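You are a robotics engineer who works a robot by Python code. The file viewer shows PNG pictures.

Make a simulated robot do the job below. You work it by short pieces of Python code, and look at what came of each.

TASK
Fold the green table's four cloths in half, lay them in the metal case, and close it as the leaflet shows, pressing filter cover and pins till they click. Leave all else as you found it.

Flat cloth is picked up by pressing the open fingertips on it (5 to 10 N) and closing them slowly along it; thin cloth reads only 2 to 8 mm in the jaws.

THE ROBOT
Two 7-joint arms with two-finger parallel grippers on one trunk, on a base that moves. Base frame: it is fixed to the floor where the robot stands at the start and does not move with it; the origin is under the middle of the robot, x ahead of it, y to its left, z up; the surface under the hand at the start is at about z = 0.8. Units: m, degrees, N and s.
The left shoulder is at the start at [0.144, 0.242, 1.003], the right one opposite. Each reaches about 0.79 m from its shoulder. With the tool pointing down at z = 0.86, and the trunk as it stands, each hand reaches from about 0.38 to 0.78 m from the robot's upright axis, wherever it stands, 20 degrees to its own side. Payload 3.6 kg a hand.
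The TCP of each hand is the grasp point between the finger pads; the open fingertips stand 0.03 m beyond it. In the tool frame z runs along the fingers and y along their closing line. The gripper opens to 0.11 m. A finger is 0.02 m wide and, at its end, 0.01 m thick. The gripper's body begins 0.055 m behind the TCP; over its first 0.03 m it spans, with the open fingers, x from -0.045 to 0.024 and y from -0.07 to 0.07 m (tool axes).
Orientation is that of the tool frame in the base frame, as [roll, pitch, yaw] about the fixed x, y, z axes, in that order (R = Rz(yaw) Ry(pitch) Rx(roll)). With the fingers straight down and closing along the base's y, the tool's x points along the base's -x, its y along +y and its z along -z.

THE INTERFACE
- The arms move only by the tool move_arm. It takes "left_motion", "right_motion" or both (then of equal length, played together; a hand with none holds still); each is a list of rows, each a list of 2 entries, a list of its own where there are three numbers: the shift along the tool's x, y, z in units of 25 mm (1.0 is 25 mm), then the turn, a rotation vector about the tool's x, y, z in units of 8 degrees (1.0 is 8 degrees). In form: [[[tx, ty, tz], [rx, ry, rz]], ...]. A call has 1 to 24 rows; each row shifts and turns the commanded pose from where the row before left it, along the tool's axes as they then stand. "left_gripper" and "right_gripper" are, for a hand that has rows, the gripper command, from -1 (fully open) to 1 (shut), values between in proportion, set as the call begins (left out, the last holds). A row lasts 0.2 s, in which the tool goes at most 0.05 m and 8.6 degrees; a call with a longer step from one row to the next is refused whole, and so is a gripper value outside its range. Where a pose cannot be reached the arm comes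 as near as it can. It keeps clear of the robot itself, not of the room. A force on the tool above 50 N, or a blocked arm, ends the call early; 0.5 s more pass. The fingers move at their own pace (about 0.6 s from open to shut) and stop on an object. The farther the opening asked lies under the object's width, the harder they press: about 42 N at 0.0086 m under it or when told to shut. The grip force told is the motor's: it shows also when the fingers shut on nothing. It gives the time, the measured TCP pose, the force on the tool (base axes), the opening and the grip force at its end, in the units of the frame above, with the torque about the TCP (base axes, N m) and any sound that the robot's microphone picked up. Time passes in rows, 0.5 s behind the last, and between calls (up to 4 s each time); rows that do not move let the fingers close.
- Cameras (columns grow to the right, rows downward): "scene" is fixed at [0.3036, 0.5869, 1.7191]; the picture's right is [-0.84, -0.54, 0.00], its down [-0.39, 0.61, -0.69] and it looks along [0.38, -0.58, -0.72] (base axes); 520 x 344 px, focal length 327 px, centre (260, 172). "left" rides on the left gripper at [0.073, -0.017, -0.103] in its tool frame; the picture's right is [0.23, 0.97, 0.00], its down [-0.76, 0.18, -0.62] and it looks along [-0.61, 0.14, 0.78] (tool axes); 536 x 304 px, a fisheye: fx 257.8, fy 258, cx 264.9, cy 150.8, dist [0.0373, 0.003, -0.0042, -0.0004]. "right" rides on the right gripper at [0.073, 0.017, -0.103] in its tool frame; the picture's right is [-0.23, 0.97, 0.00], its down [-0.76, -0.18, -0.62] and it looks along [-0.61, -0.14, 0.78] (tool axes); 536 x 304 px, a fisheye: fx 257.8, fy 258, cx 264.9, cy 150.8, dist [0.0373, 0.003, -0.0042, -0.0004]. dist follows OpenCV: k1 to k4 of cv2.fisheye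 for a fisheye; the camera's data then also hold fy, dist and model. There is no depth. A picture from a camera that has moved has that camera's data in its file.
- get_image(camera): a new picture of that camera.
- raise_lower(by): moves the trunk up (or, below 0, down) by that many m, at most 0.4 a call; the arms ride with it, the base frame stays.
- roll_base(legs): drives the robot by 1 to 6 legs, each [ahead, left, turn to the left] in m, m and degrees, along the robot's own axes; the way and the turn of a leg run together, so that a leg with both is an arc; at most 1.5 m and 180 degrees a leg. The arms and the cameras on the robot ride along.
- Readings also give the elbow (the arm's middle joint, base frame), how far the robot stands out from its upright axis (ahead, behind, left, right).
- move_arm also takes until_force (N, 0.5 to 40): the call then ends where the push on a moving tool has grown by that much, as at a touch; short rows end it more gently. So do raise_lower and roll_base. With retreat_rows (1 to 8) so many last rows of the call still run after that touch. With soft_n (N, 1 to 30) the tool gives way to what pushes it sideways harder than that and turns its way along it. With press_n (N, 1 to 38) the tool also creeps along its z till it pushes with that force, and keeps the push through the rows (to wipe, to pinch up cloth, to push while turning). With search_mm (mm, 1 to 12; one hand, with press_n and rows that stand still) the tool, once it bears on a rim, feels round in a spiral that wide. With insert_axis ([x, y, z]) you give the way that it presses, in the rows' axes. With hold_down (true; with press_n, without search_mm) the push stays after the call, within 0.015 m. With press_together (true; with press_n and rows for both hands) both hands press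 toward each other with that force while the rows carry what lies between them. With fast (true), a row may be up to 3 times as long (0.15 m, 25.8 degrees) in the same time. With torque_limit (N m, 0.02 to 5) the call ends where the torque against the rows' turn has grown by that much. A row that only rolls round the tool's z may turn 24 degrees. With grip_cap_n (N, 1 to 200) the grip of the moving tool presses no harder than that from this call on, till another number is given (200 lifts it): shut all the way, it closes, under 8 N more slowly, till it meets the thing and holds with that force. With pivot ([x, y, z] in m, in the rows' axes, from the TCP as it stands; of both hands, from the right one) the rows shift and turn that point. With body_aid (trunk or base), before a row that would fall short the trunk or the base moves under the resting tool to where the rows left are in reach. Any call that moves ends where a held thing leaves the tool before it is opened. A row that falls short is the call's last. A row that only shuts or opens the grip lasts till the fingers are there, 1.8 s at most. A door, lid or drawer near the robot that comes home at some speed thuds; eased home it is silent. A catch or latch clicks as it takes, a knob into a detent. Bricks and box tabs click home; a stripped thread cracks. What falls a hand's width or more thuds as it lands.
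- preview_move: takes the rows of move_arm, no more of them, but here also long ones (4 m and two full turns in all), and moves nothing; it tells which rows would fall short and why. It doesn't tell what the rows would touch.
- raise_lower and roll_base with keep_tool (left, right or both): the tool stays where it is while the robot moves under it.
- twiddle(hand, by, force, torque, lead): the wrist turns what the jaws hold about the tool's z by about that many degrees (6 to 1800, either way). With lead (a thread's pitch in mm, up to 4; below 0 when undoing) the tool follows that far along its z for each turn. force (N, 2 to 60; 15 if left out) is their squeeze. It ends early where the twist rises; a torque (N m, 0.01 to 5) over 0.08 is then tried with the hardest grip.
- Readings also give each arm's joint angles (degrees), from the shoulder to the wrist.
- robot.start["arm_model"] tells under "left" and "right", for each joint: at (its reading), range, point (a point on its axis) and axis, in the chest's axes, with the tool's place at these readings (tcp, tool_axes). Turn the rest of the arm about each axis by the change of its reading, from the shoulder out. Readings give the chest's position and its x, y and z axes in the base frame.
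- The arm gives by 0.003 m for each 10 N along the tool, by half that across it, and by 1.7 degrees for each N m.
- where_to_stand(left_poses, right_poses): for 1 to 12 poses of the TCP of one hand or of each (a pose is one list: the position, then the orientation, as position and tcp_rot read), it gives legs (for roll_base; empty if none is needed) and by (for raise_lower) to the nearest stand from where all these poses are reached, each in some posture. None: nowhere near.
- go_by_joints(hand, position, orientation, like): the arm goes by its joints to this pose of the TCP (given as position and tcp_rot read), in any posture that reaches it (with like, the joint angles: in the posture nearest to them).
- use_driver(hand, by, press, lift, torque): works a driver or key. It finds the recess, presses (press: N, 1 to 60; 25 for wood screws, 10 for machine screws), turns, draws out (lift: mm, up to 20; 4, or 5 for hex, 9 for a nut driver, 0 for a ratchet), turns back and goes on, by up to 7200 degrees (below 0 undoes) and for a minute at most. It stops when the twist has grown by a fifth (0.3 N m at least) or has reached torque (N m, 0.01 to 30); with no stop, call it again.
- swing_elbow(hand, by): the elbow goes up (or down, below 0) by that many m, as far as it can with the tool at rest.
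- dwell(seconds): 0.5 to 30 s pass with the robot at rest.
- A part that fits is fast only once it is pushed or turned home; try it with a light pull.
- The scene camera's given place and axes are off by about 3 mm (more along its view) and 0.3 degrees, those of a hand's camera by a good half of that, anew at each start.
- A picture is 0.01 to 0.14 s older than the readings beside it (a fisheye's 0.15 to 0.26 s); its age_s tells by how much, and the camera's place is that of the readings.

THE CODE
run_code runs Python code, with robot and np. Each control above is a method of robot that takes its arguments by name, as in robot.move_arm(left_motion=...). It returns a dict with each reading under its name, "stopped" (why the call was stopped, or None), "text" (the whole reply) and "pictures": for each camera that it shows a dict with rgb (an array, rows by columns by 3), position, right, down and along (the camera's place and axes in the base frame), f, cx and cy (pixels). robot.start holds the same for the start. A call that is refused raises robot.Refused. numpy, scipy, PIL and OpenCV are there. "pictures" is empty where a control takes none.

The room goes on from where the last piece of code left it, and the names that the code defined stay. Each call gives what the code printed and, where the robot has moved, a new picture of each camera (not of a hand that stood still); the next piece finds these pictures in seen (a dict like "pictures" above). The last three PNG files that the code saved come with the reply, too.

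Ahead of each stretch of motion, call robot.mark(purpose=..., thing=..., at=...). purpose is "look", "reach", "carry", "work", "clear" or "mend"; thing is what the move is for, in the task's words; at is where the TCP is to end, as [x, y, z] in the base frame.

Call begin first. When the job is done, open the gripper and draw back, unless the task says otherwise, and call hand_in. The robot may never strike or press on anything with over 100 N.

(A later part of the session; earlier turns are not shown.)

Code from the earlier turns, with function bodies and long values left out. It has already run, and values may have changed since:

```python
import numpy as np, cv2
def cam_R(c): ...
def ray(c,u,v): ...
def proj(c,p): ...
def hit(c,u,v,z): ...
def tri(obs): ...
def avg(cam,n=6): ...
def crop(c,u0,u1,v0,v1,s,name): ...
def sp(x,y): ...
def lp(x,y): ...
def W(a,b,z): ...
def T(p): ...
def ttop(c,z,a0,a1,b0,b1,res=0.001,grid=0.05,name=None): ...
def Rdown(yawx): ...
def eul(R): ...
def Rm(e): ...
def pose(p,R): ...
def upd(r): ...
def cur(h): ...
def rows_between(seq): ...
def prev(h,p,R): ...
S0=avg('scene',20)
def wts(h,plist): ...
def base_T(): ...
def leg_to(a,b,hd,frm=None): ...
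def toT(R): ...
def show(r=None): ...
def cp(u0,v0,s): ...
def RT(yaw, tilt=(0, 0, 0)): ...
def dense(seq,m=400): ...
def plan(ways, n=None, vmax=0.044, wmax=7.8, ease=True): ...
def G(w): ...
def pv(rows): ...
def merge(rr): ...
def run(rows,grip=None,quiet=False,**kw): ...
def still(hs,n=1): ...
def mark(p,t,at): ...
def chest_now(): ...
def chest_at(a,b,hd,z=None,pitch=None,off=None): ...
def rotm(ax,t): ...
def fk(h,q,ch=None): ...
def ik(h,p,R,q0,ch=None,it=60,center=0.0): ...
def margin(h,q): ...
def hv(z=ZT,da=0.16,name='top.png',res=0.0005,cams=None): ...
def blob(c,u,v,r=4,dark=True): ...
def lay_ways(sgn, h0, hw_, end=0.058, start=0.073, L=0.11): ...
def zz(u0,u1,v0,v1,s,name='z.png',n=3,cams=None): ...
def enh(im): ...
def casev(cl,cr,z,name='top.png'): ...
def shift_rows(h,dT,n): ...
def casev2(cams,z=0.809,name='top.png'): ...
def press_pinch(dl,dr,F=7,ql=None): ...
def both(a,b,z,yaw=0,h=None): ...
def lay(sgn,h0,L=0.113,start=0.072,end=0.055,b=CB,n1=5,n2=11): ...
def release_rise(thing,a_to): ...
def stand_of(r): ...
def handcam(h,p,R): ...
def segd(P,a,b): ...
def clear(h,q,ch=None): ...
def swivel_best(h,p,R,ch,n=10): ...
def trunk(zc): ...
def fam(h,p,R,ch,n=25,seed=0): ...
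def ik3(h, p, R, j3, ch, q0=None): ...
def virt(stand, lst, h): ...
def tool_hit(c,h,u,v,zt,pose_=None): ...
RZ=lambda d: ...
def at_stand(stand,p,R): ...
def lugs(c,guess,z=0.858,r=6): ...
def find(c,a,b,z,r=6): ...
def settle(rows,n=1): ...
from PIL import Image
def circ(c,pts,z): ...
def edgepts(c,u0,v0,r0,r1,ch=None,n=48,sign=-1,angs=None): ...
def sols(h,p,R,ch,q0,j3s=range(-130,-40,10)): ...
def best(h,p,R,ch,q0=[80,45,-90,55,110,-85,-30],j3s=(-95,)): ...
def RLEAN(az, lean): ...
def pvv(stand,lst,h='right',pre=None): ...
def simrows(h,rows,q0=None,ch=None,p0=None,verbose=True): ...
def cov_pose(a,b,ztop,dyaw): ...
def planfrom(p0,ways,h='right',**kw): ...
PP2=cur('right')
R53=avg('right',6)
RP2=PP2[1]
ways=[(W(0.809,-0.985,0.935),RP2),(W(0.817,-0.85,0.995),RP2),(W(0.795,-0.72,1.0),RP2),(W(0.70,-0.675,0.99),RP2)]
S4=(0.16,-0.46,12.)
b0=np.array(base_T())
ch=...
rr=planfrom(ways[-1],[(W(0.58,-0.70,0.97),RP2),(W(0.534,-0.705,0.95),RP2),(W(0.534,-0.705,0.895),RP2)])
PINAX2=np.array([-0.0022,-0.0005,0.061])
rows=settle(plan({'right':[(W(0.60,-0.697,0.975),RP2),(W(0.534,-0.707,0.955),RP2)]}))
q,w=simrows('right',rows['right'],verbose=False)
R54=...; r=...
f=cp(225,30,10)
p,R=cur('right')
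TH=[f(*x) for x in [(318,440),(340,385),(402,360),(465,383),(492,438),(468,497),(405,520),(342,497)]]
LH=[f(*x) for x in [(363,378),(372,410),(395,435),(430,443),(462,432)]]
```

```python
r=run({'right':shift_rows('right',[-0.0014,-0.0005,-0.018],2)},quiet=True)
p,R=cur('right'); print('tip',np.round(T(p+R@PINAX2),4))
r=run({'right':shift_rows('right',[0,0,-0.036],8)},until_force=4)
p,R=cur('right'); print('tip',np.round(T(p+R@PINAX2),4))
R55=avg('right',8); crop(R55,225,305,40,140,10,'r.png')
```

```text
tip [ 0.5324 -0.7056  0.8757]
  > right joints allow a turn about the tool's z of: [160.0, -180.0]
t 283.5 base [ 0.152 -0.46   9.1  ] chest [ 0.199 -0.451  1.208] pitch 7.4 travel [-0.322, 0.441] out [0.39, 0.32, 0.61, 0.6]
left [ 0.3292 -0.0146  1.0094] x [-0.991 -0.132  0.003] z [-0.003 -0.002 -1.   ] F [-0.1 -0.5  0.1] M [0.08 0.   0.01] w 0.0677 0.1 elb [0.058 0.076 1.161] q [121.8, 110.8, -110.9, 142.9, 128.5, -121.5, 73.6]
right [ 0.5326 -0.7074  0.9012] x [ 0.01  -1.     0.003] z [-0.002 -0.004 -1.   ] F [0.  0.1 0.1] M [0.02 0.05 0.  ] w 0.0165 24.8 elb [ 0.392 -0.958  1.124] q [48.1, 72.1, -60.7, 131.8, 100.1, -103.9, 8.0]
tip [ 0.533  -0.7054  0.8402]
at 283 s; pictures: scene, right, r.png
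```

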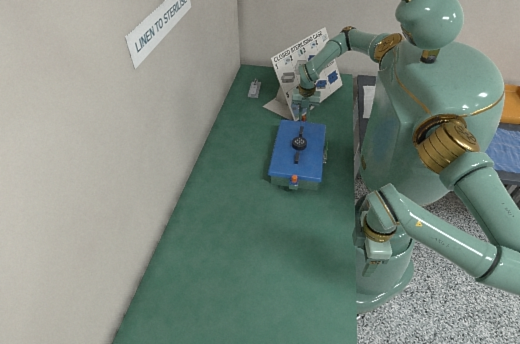

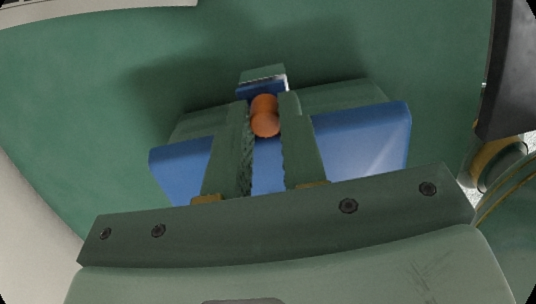

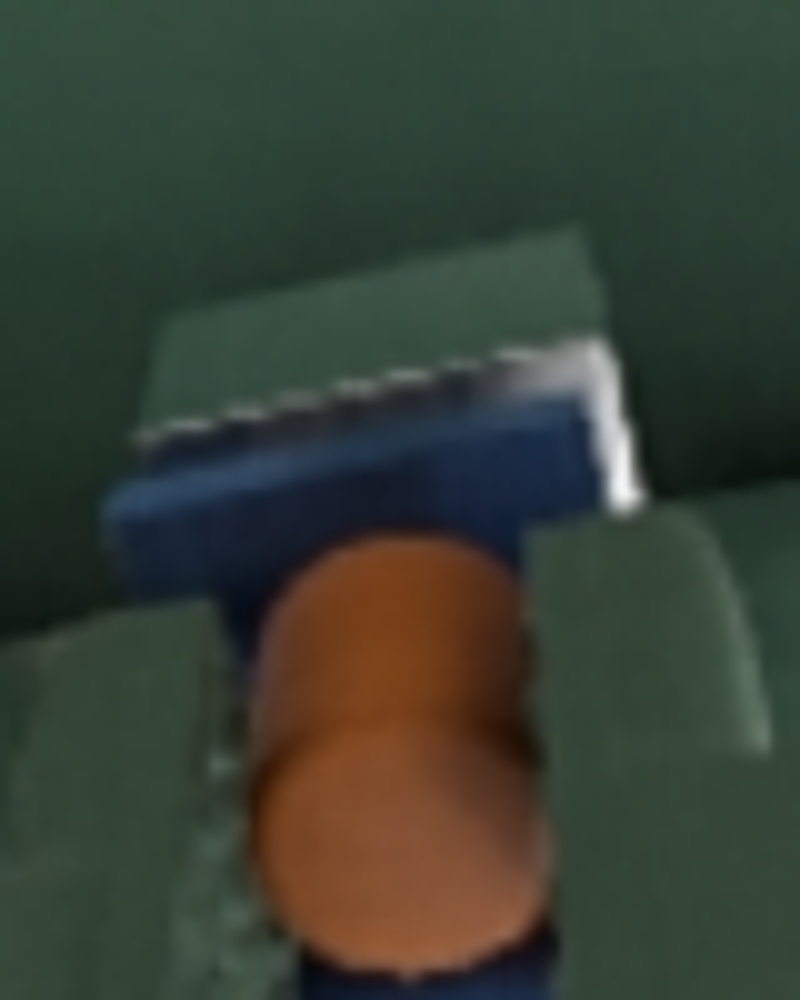

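```python
mark('work','pin',W(0.5326,-0.7074,0.898))
r=run({'right':[[[0,0,0],[0,0,0]]]*7},grip={'right':1.0},grip_cap_n=42,press_n=28)
p,R=cur('right'); print('tip',np.round(T(p+R@PINAX2),4))
R56=avg('right',8); crop(R56,225,305,40,140,10,'r.png')
```

```text
> right joints allow a turn about the tool's z of: [160.0, -180.0]
  > heard: snap
t 285.0 base [ 0.152 -0.46   9.1  ] chest [ 0.196 -0.45   1.209] pitch 7.3 travel [-0.322, 0.441] out [0.39, 0.32, 0.61, 0.6]
left [ 0.3278 -0.0141  1.009 ] x [-0.991 -0.132  0.002] z [-0.001 -0.002 -1.   ] F [-0.  -0.5 -0.1] M [0.08 0.   0.02] w 0.0677 0.0 elb [0.058 0.076 1.161] q [121.8, 110.8, -111.0, 142.9, 128.4, -121.4, 73.6]
right [ 0.5318 -0.707   0.8988] x [ 0.01  -1.     0.003] z [ 0.002 -0.003 -1.   ] F [-2.5 -1.1 28.5] M [-0.03  0.15 -0.03] w 0.0163 41.9 elb [ 0.392 -0.958  1.123] q [47.5, 72.0, -60.6, 131.4, 99.3, -103.1, 7.4]
tip [ 0.5324 -0.705   0.8378]
at 285 s; pictures: scene, r.png
```

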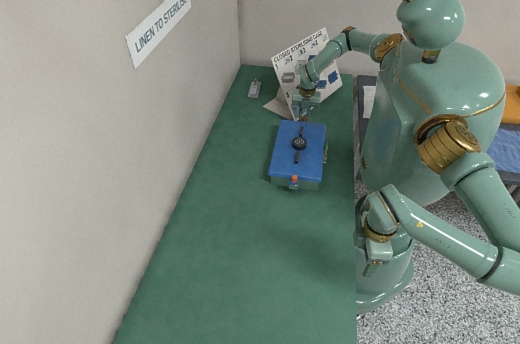

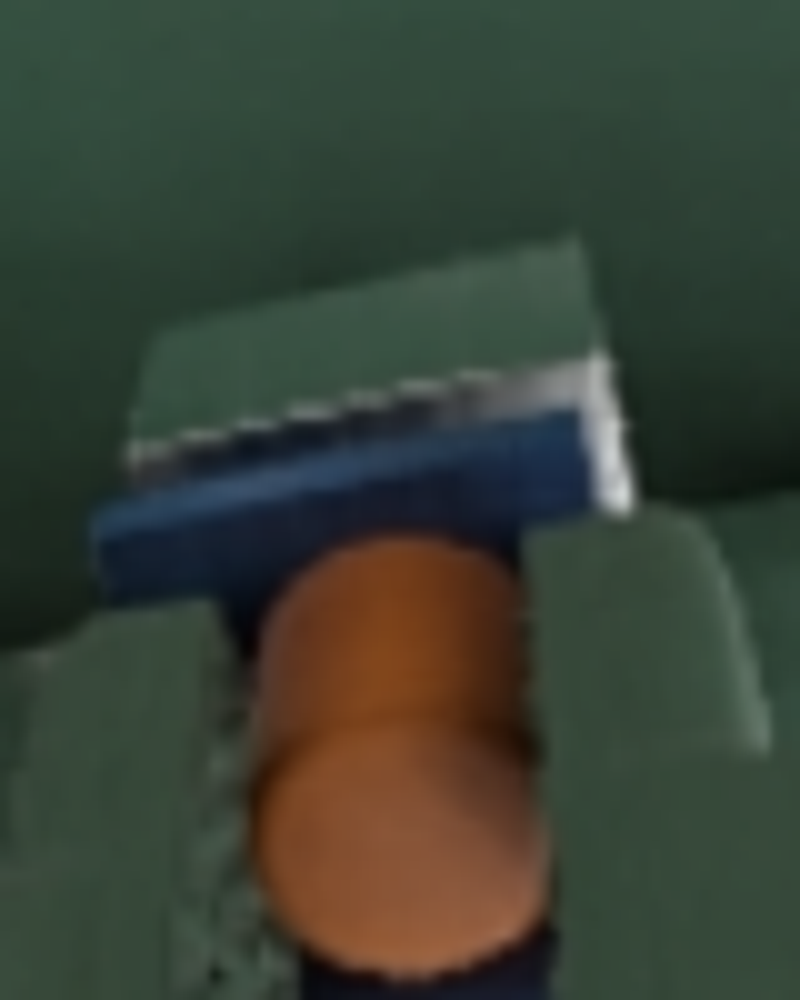

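```python
r=run({'right':shift_rows('right',[0,0,0.0113],2)+[[[0,0,0],[0,0,0]]]*3})
p,R=cur('right'); print('tip',np.round(T(p+R@PINAX2),4))
```

```text
> right joints allow a turn about the tool's z of: [160.0, -180.0]
t 286.1 base [ 0.152 -0.46   9.1  ] chest [ 0.199 -0.452  1.208] pitch 7.4 travel [-0.322, 0.441] out [0.39, 0.32, 0.61, 0.6]
left [ 0.3294 -0.0148  1.0098] x [-0.991 -0.134  0.003] z [-0.003 -0.002 -1.   ] F [-0.1 -0.3  0.1] M [0.04 0.   0.01] w 0.0677 0.1 elb [0.057 0.076 1.161] q [121.8, 110.8, -110.7, 143.0, 128.7, -121.6, 73.7]
right [ 0.5319 -0.707   0.8989] x [ 0.01  -1.     0.003] z [ 0.    -0.003 -1.   ] F [-1.   0.1 -5.5] M [ 0.04 -0.09 -0.02] w 0.0163 42.2 elb [ 0.392 -0.958  1.123] q [47.7, 72.0, -60.7, 131.8, 99.5, -103.4, 7.9]
tip [ 0.5324 -0.705   0.8379]
at 286 s; pictures: scene
```

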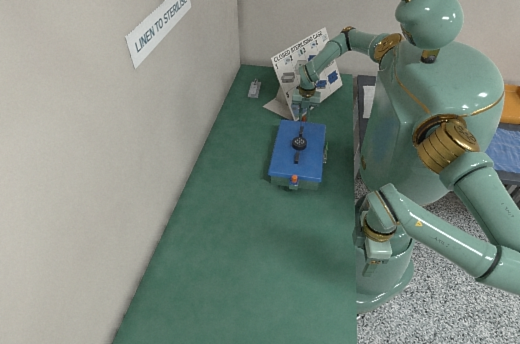

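```python
mark('clear','pin',W(0.54,-0.66,1.04))
r=run({'right':[[[0,0,0],[0,0,0]]]},grip={'right':G(0.05)},quiet=True)
p,R=cur('right')
rows=settle(plan({'right':[(p+[0,0,0.05],R),(W(0.54,-0.66,1.04),R)]})); print(pv(rows)); print(simrows('right',rows['right'],verbose=False))
r=run(rows,grip={'right':-1.0})
R57=avg('right',8); S57=avg('scene',10); L57=avg('left',6)
crop(R57,0,536,0,304,2,'r.png'); crop(S57,225,365,20,210,6,'s.png')
a=np.hstack([cv2.resize(c['rgb'][0:344,100:520],None,fx=1.5,fy=1.5,interpolation=cv2.INTER_CUBIC) for c in (S0,S57)])
Image.fromarray(a).save('cmp.png')
```

```text
(6, 'every row is in reach')
(array([  77.31508808,   64.04463401,  -61.81573538,  134.63433453,
        137.73829933, -129.9250505 ,   34.23797517]), np.float64(0.08))
  > right joints allow a turn about the tool's z of: [150.0, -230.0]
t 289.5 base [ 0.152 -0.46   9.1  ] chest [ 0.198 -0.451  1.208] pitch 7.4 travel [-0.322, 0.442] out [0.42, 0.32, 0.61, 0.58]
left [ 0.3293 -0.0147  1.0094] x [-0.991 -0.132  0.003] z [-0.003 -0.002 -1.   ] F [-0.1 -0.4  0.1] M [ 0.05 -0.    0.01] w 0.0677 0.1 elb [0.058 0.076 1.161] q [121.8, 110.8, -110.9, 142.9, 128.5, -121.5, 73.6]
right [ 0.5402 -0.6604  1.041 ] x [ 0.009 -1.     0.009] z [ 0.    -0.009 -1.   ] F [ 0.2 -0.2  0. ] M [0.02 0.03 0.  ] w 0.11 0.1 elb [ 0.454 -0.927  1.166] q [78.0, 64.0, -62.3, 134.7, 138.2, -130.3, 34.8]
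at 289 s; pictures: scene, right, r.png, s.png, cmp.png
```

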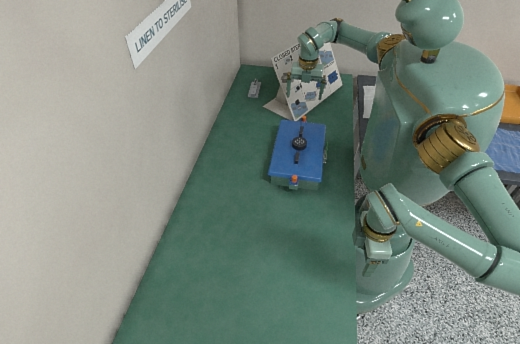

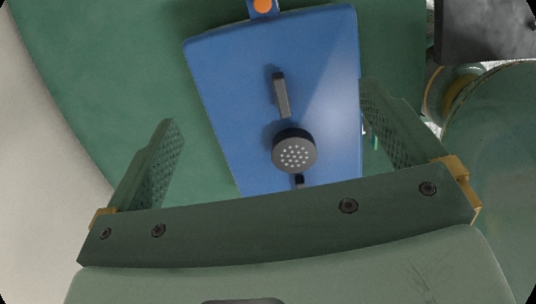

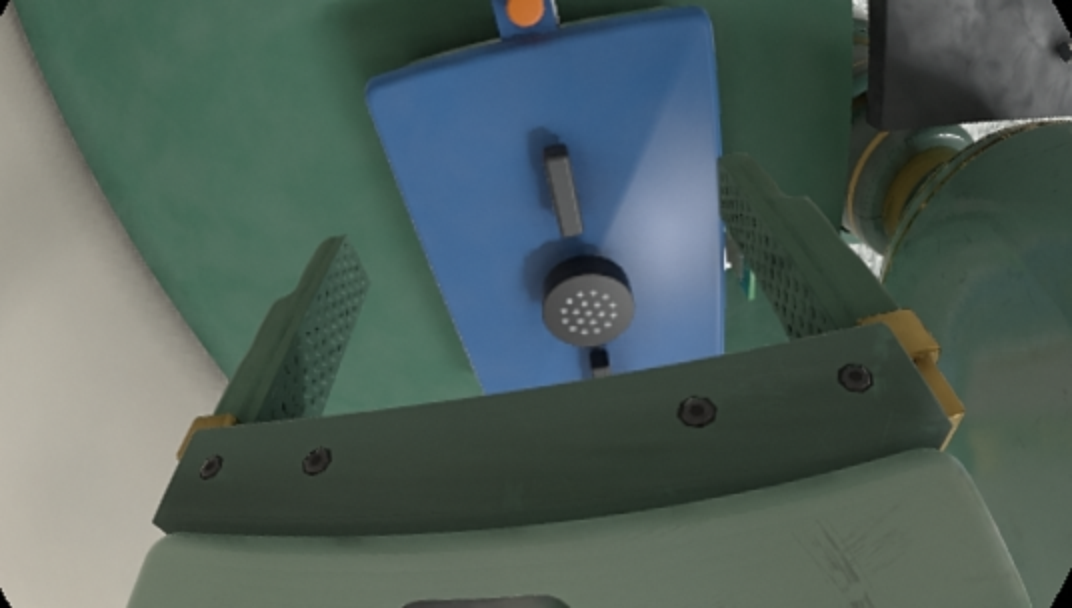

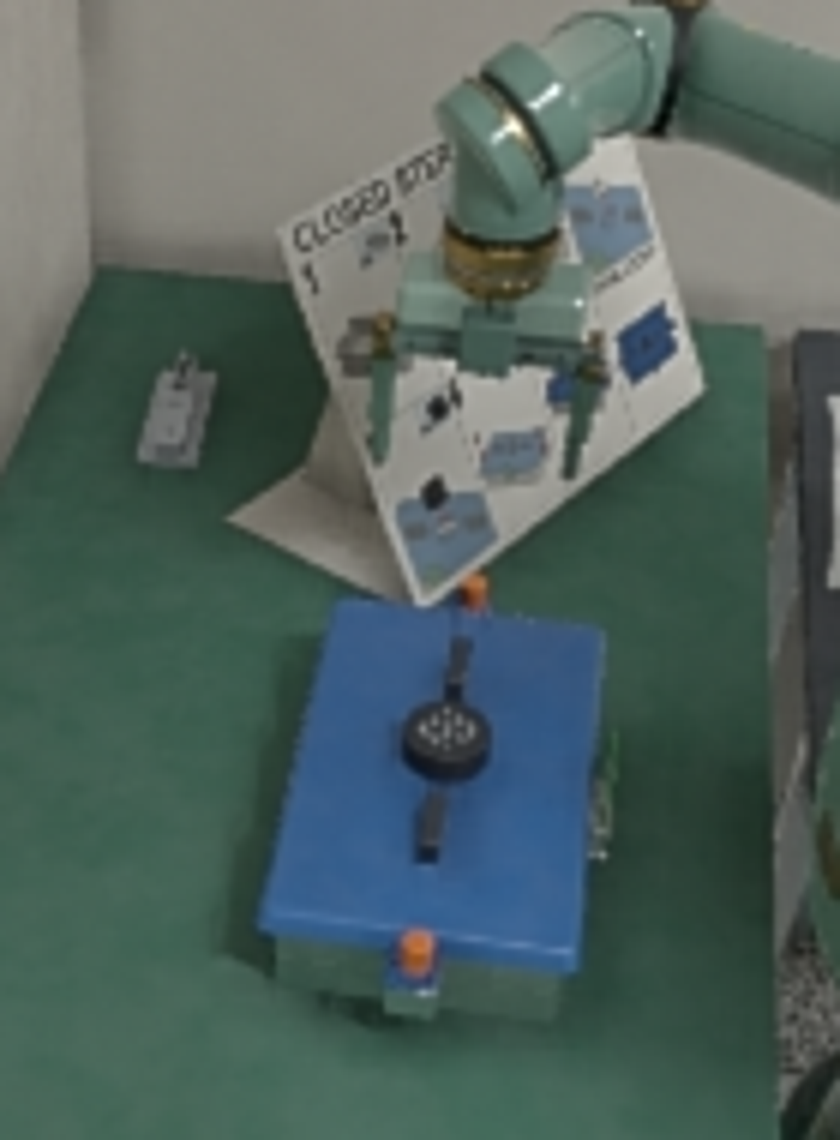

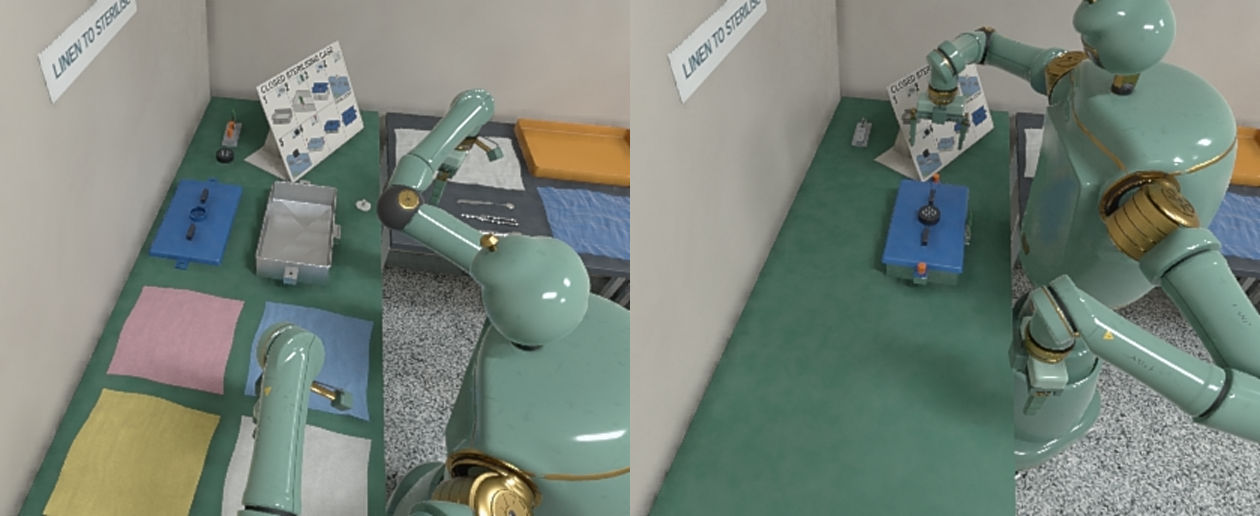

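Request:
hand_in()

```text
Handed in.
```

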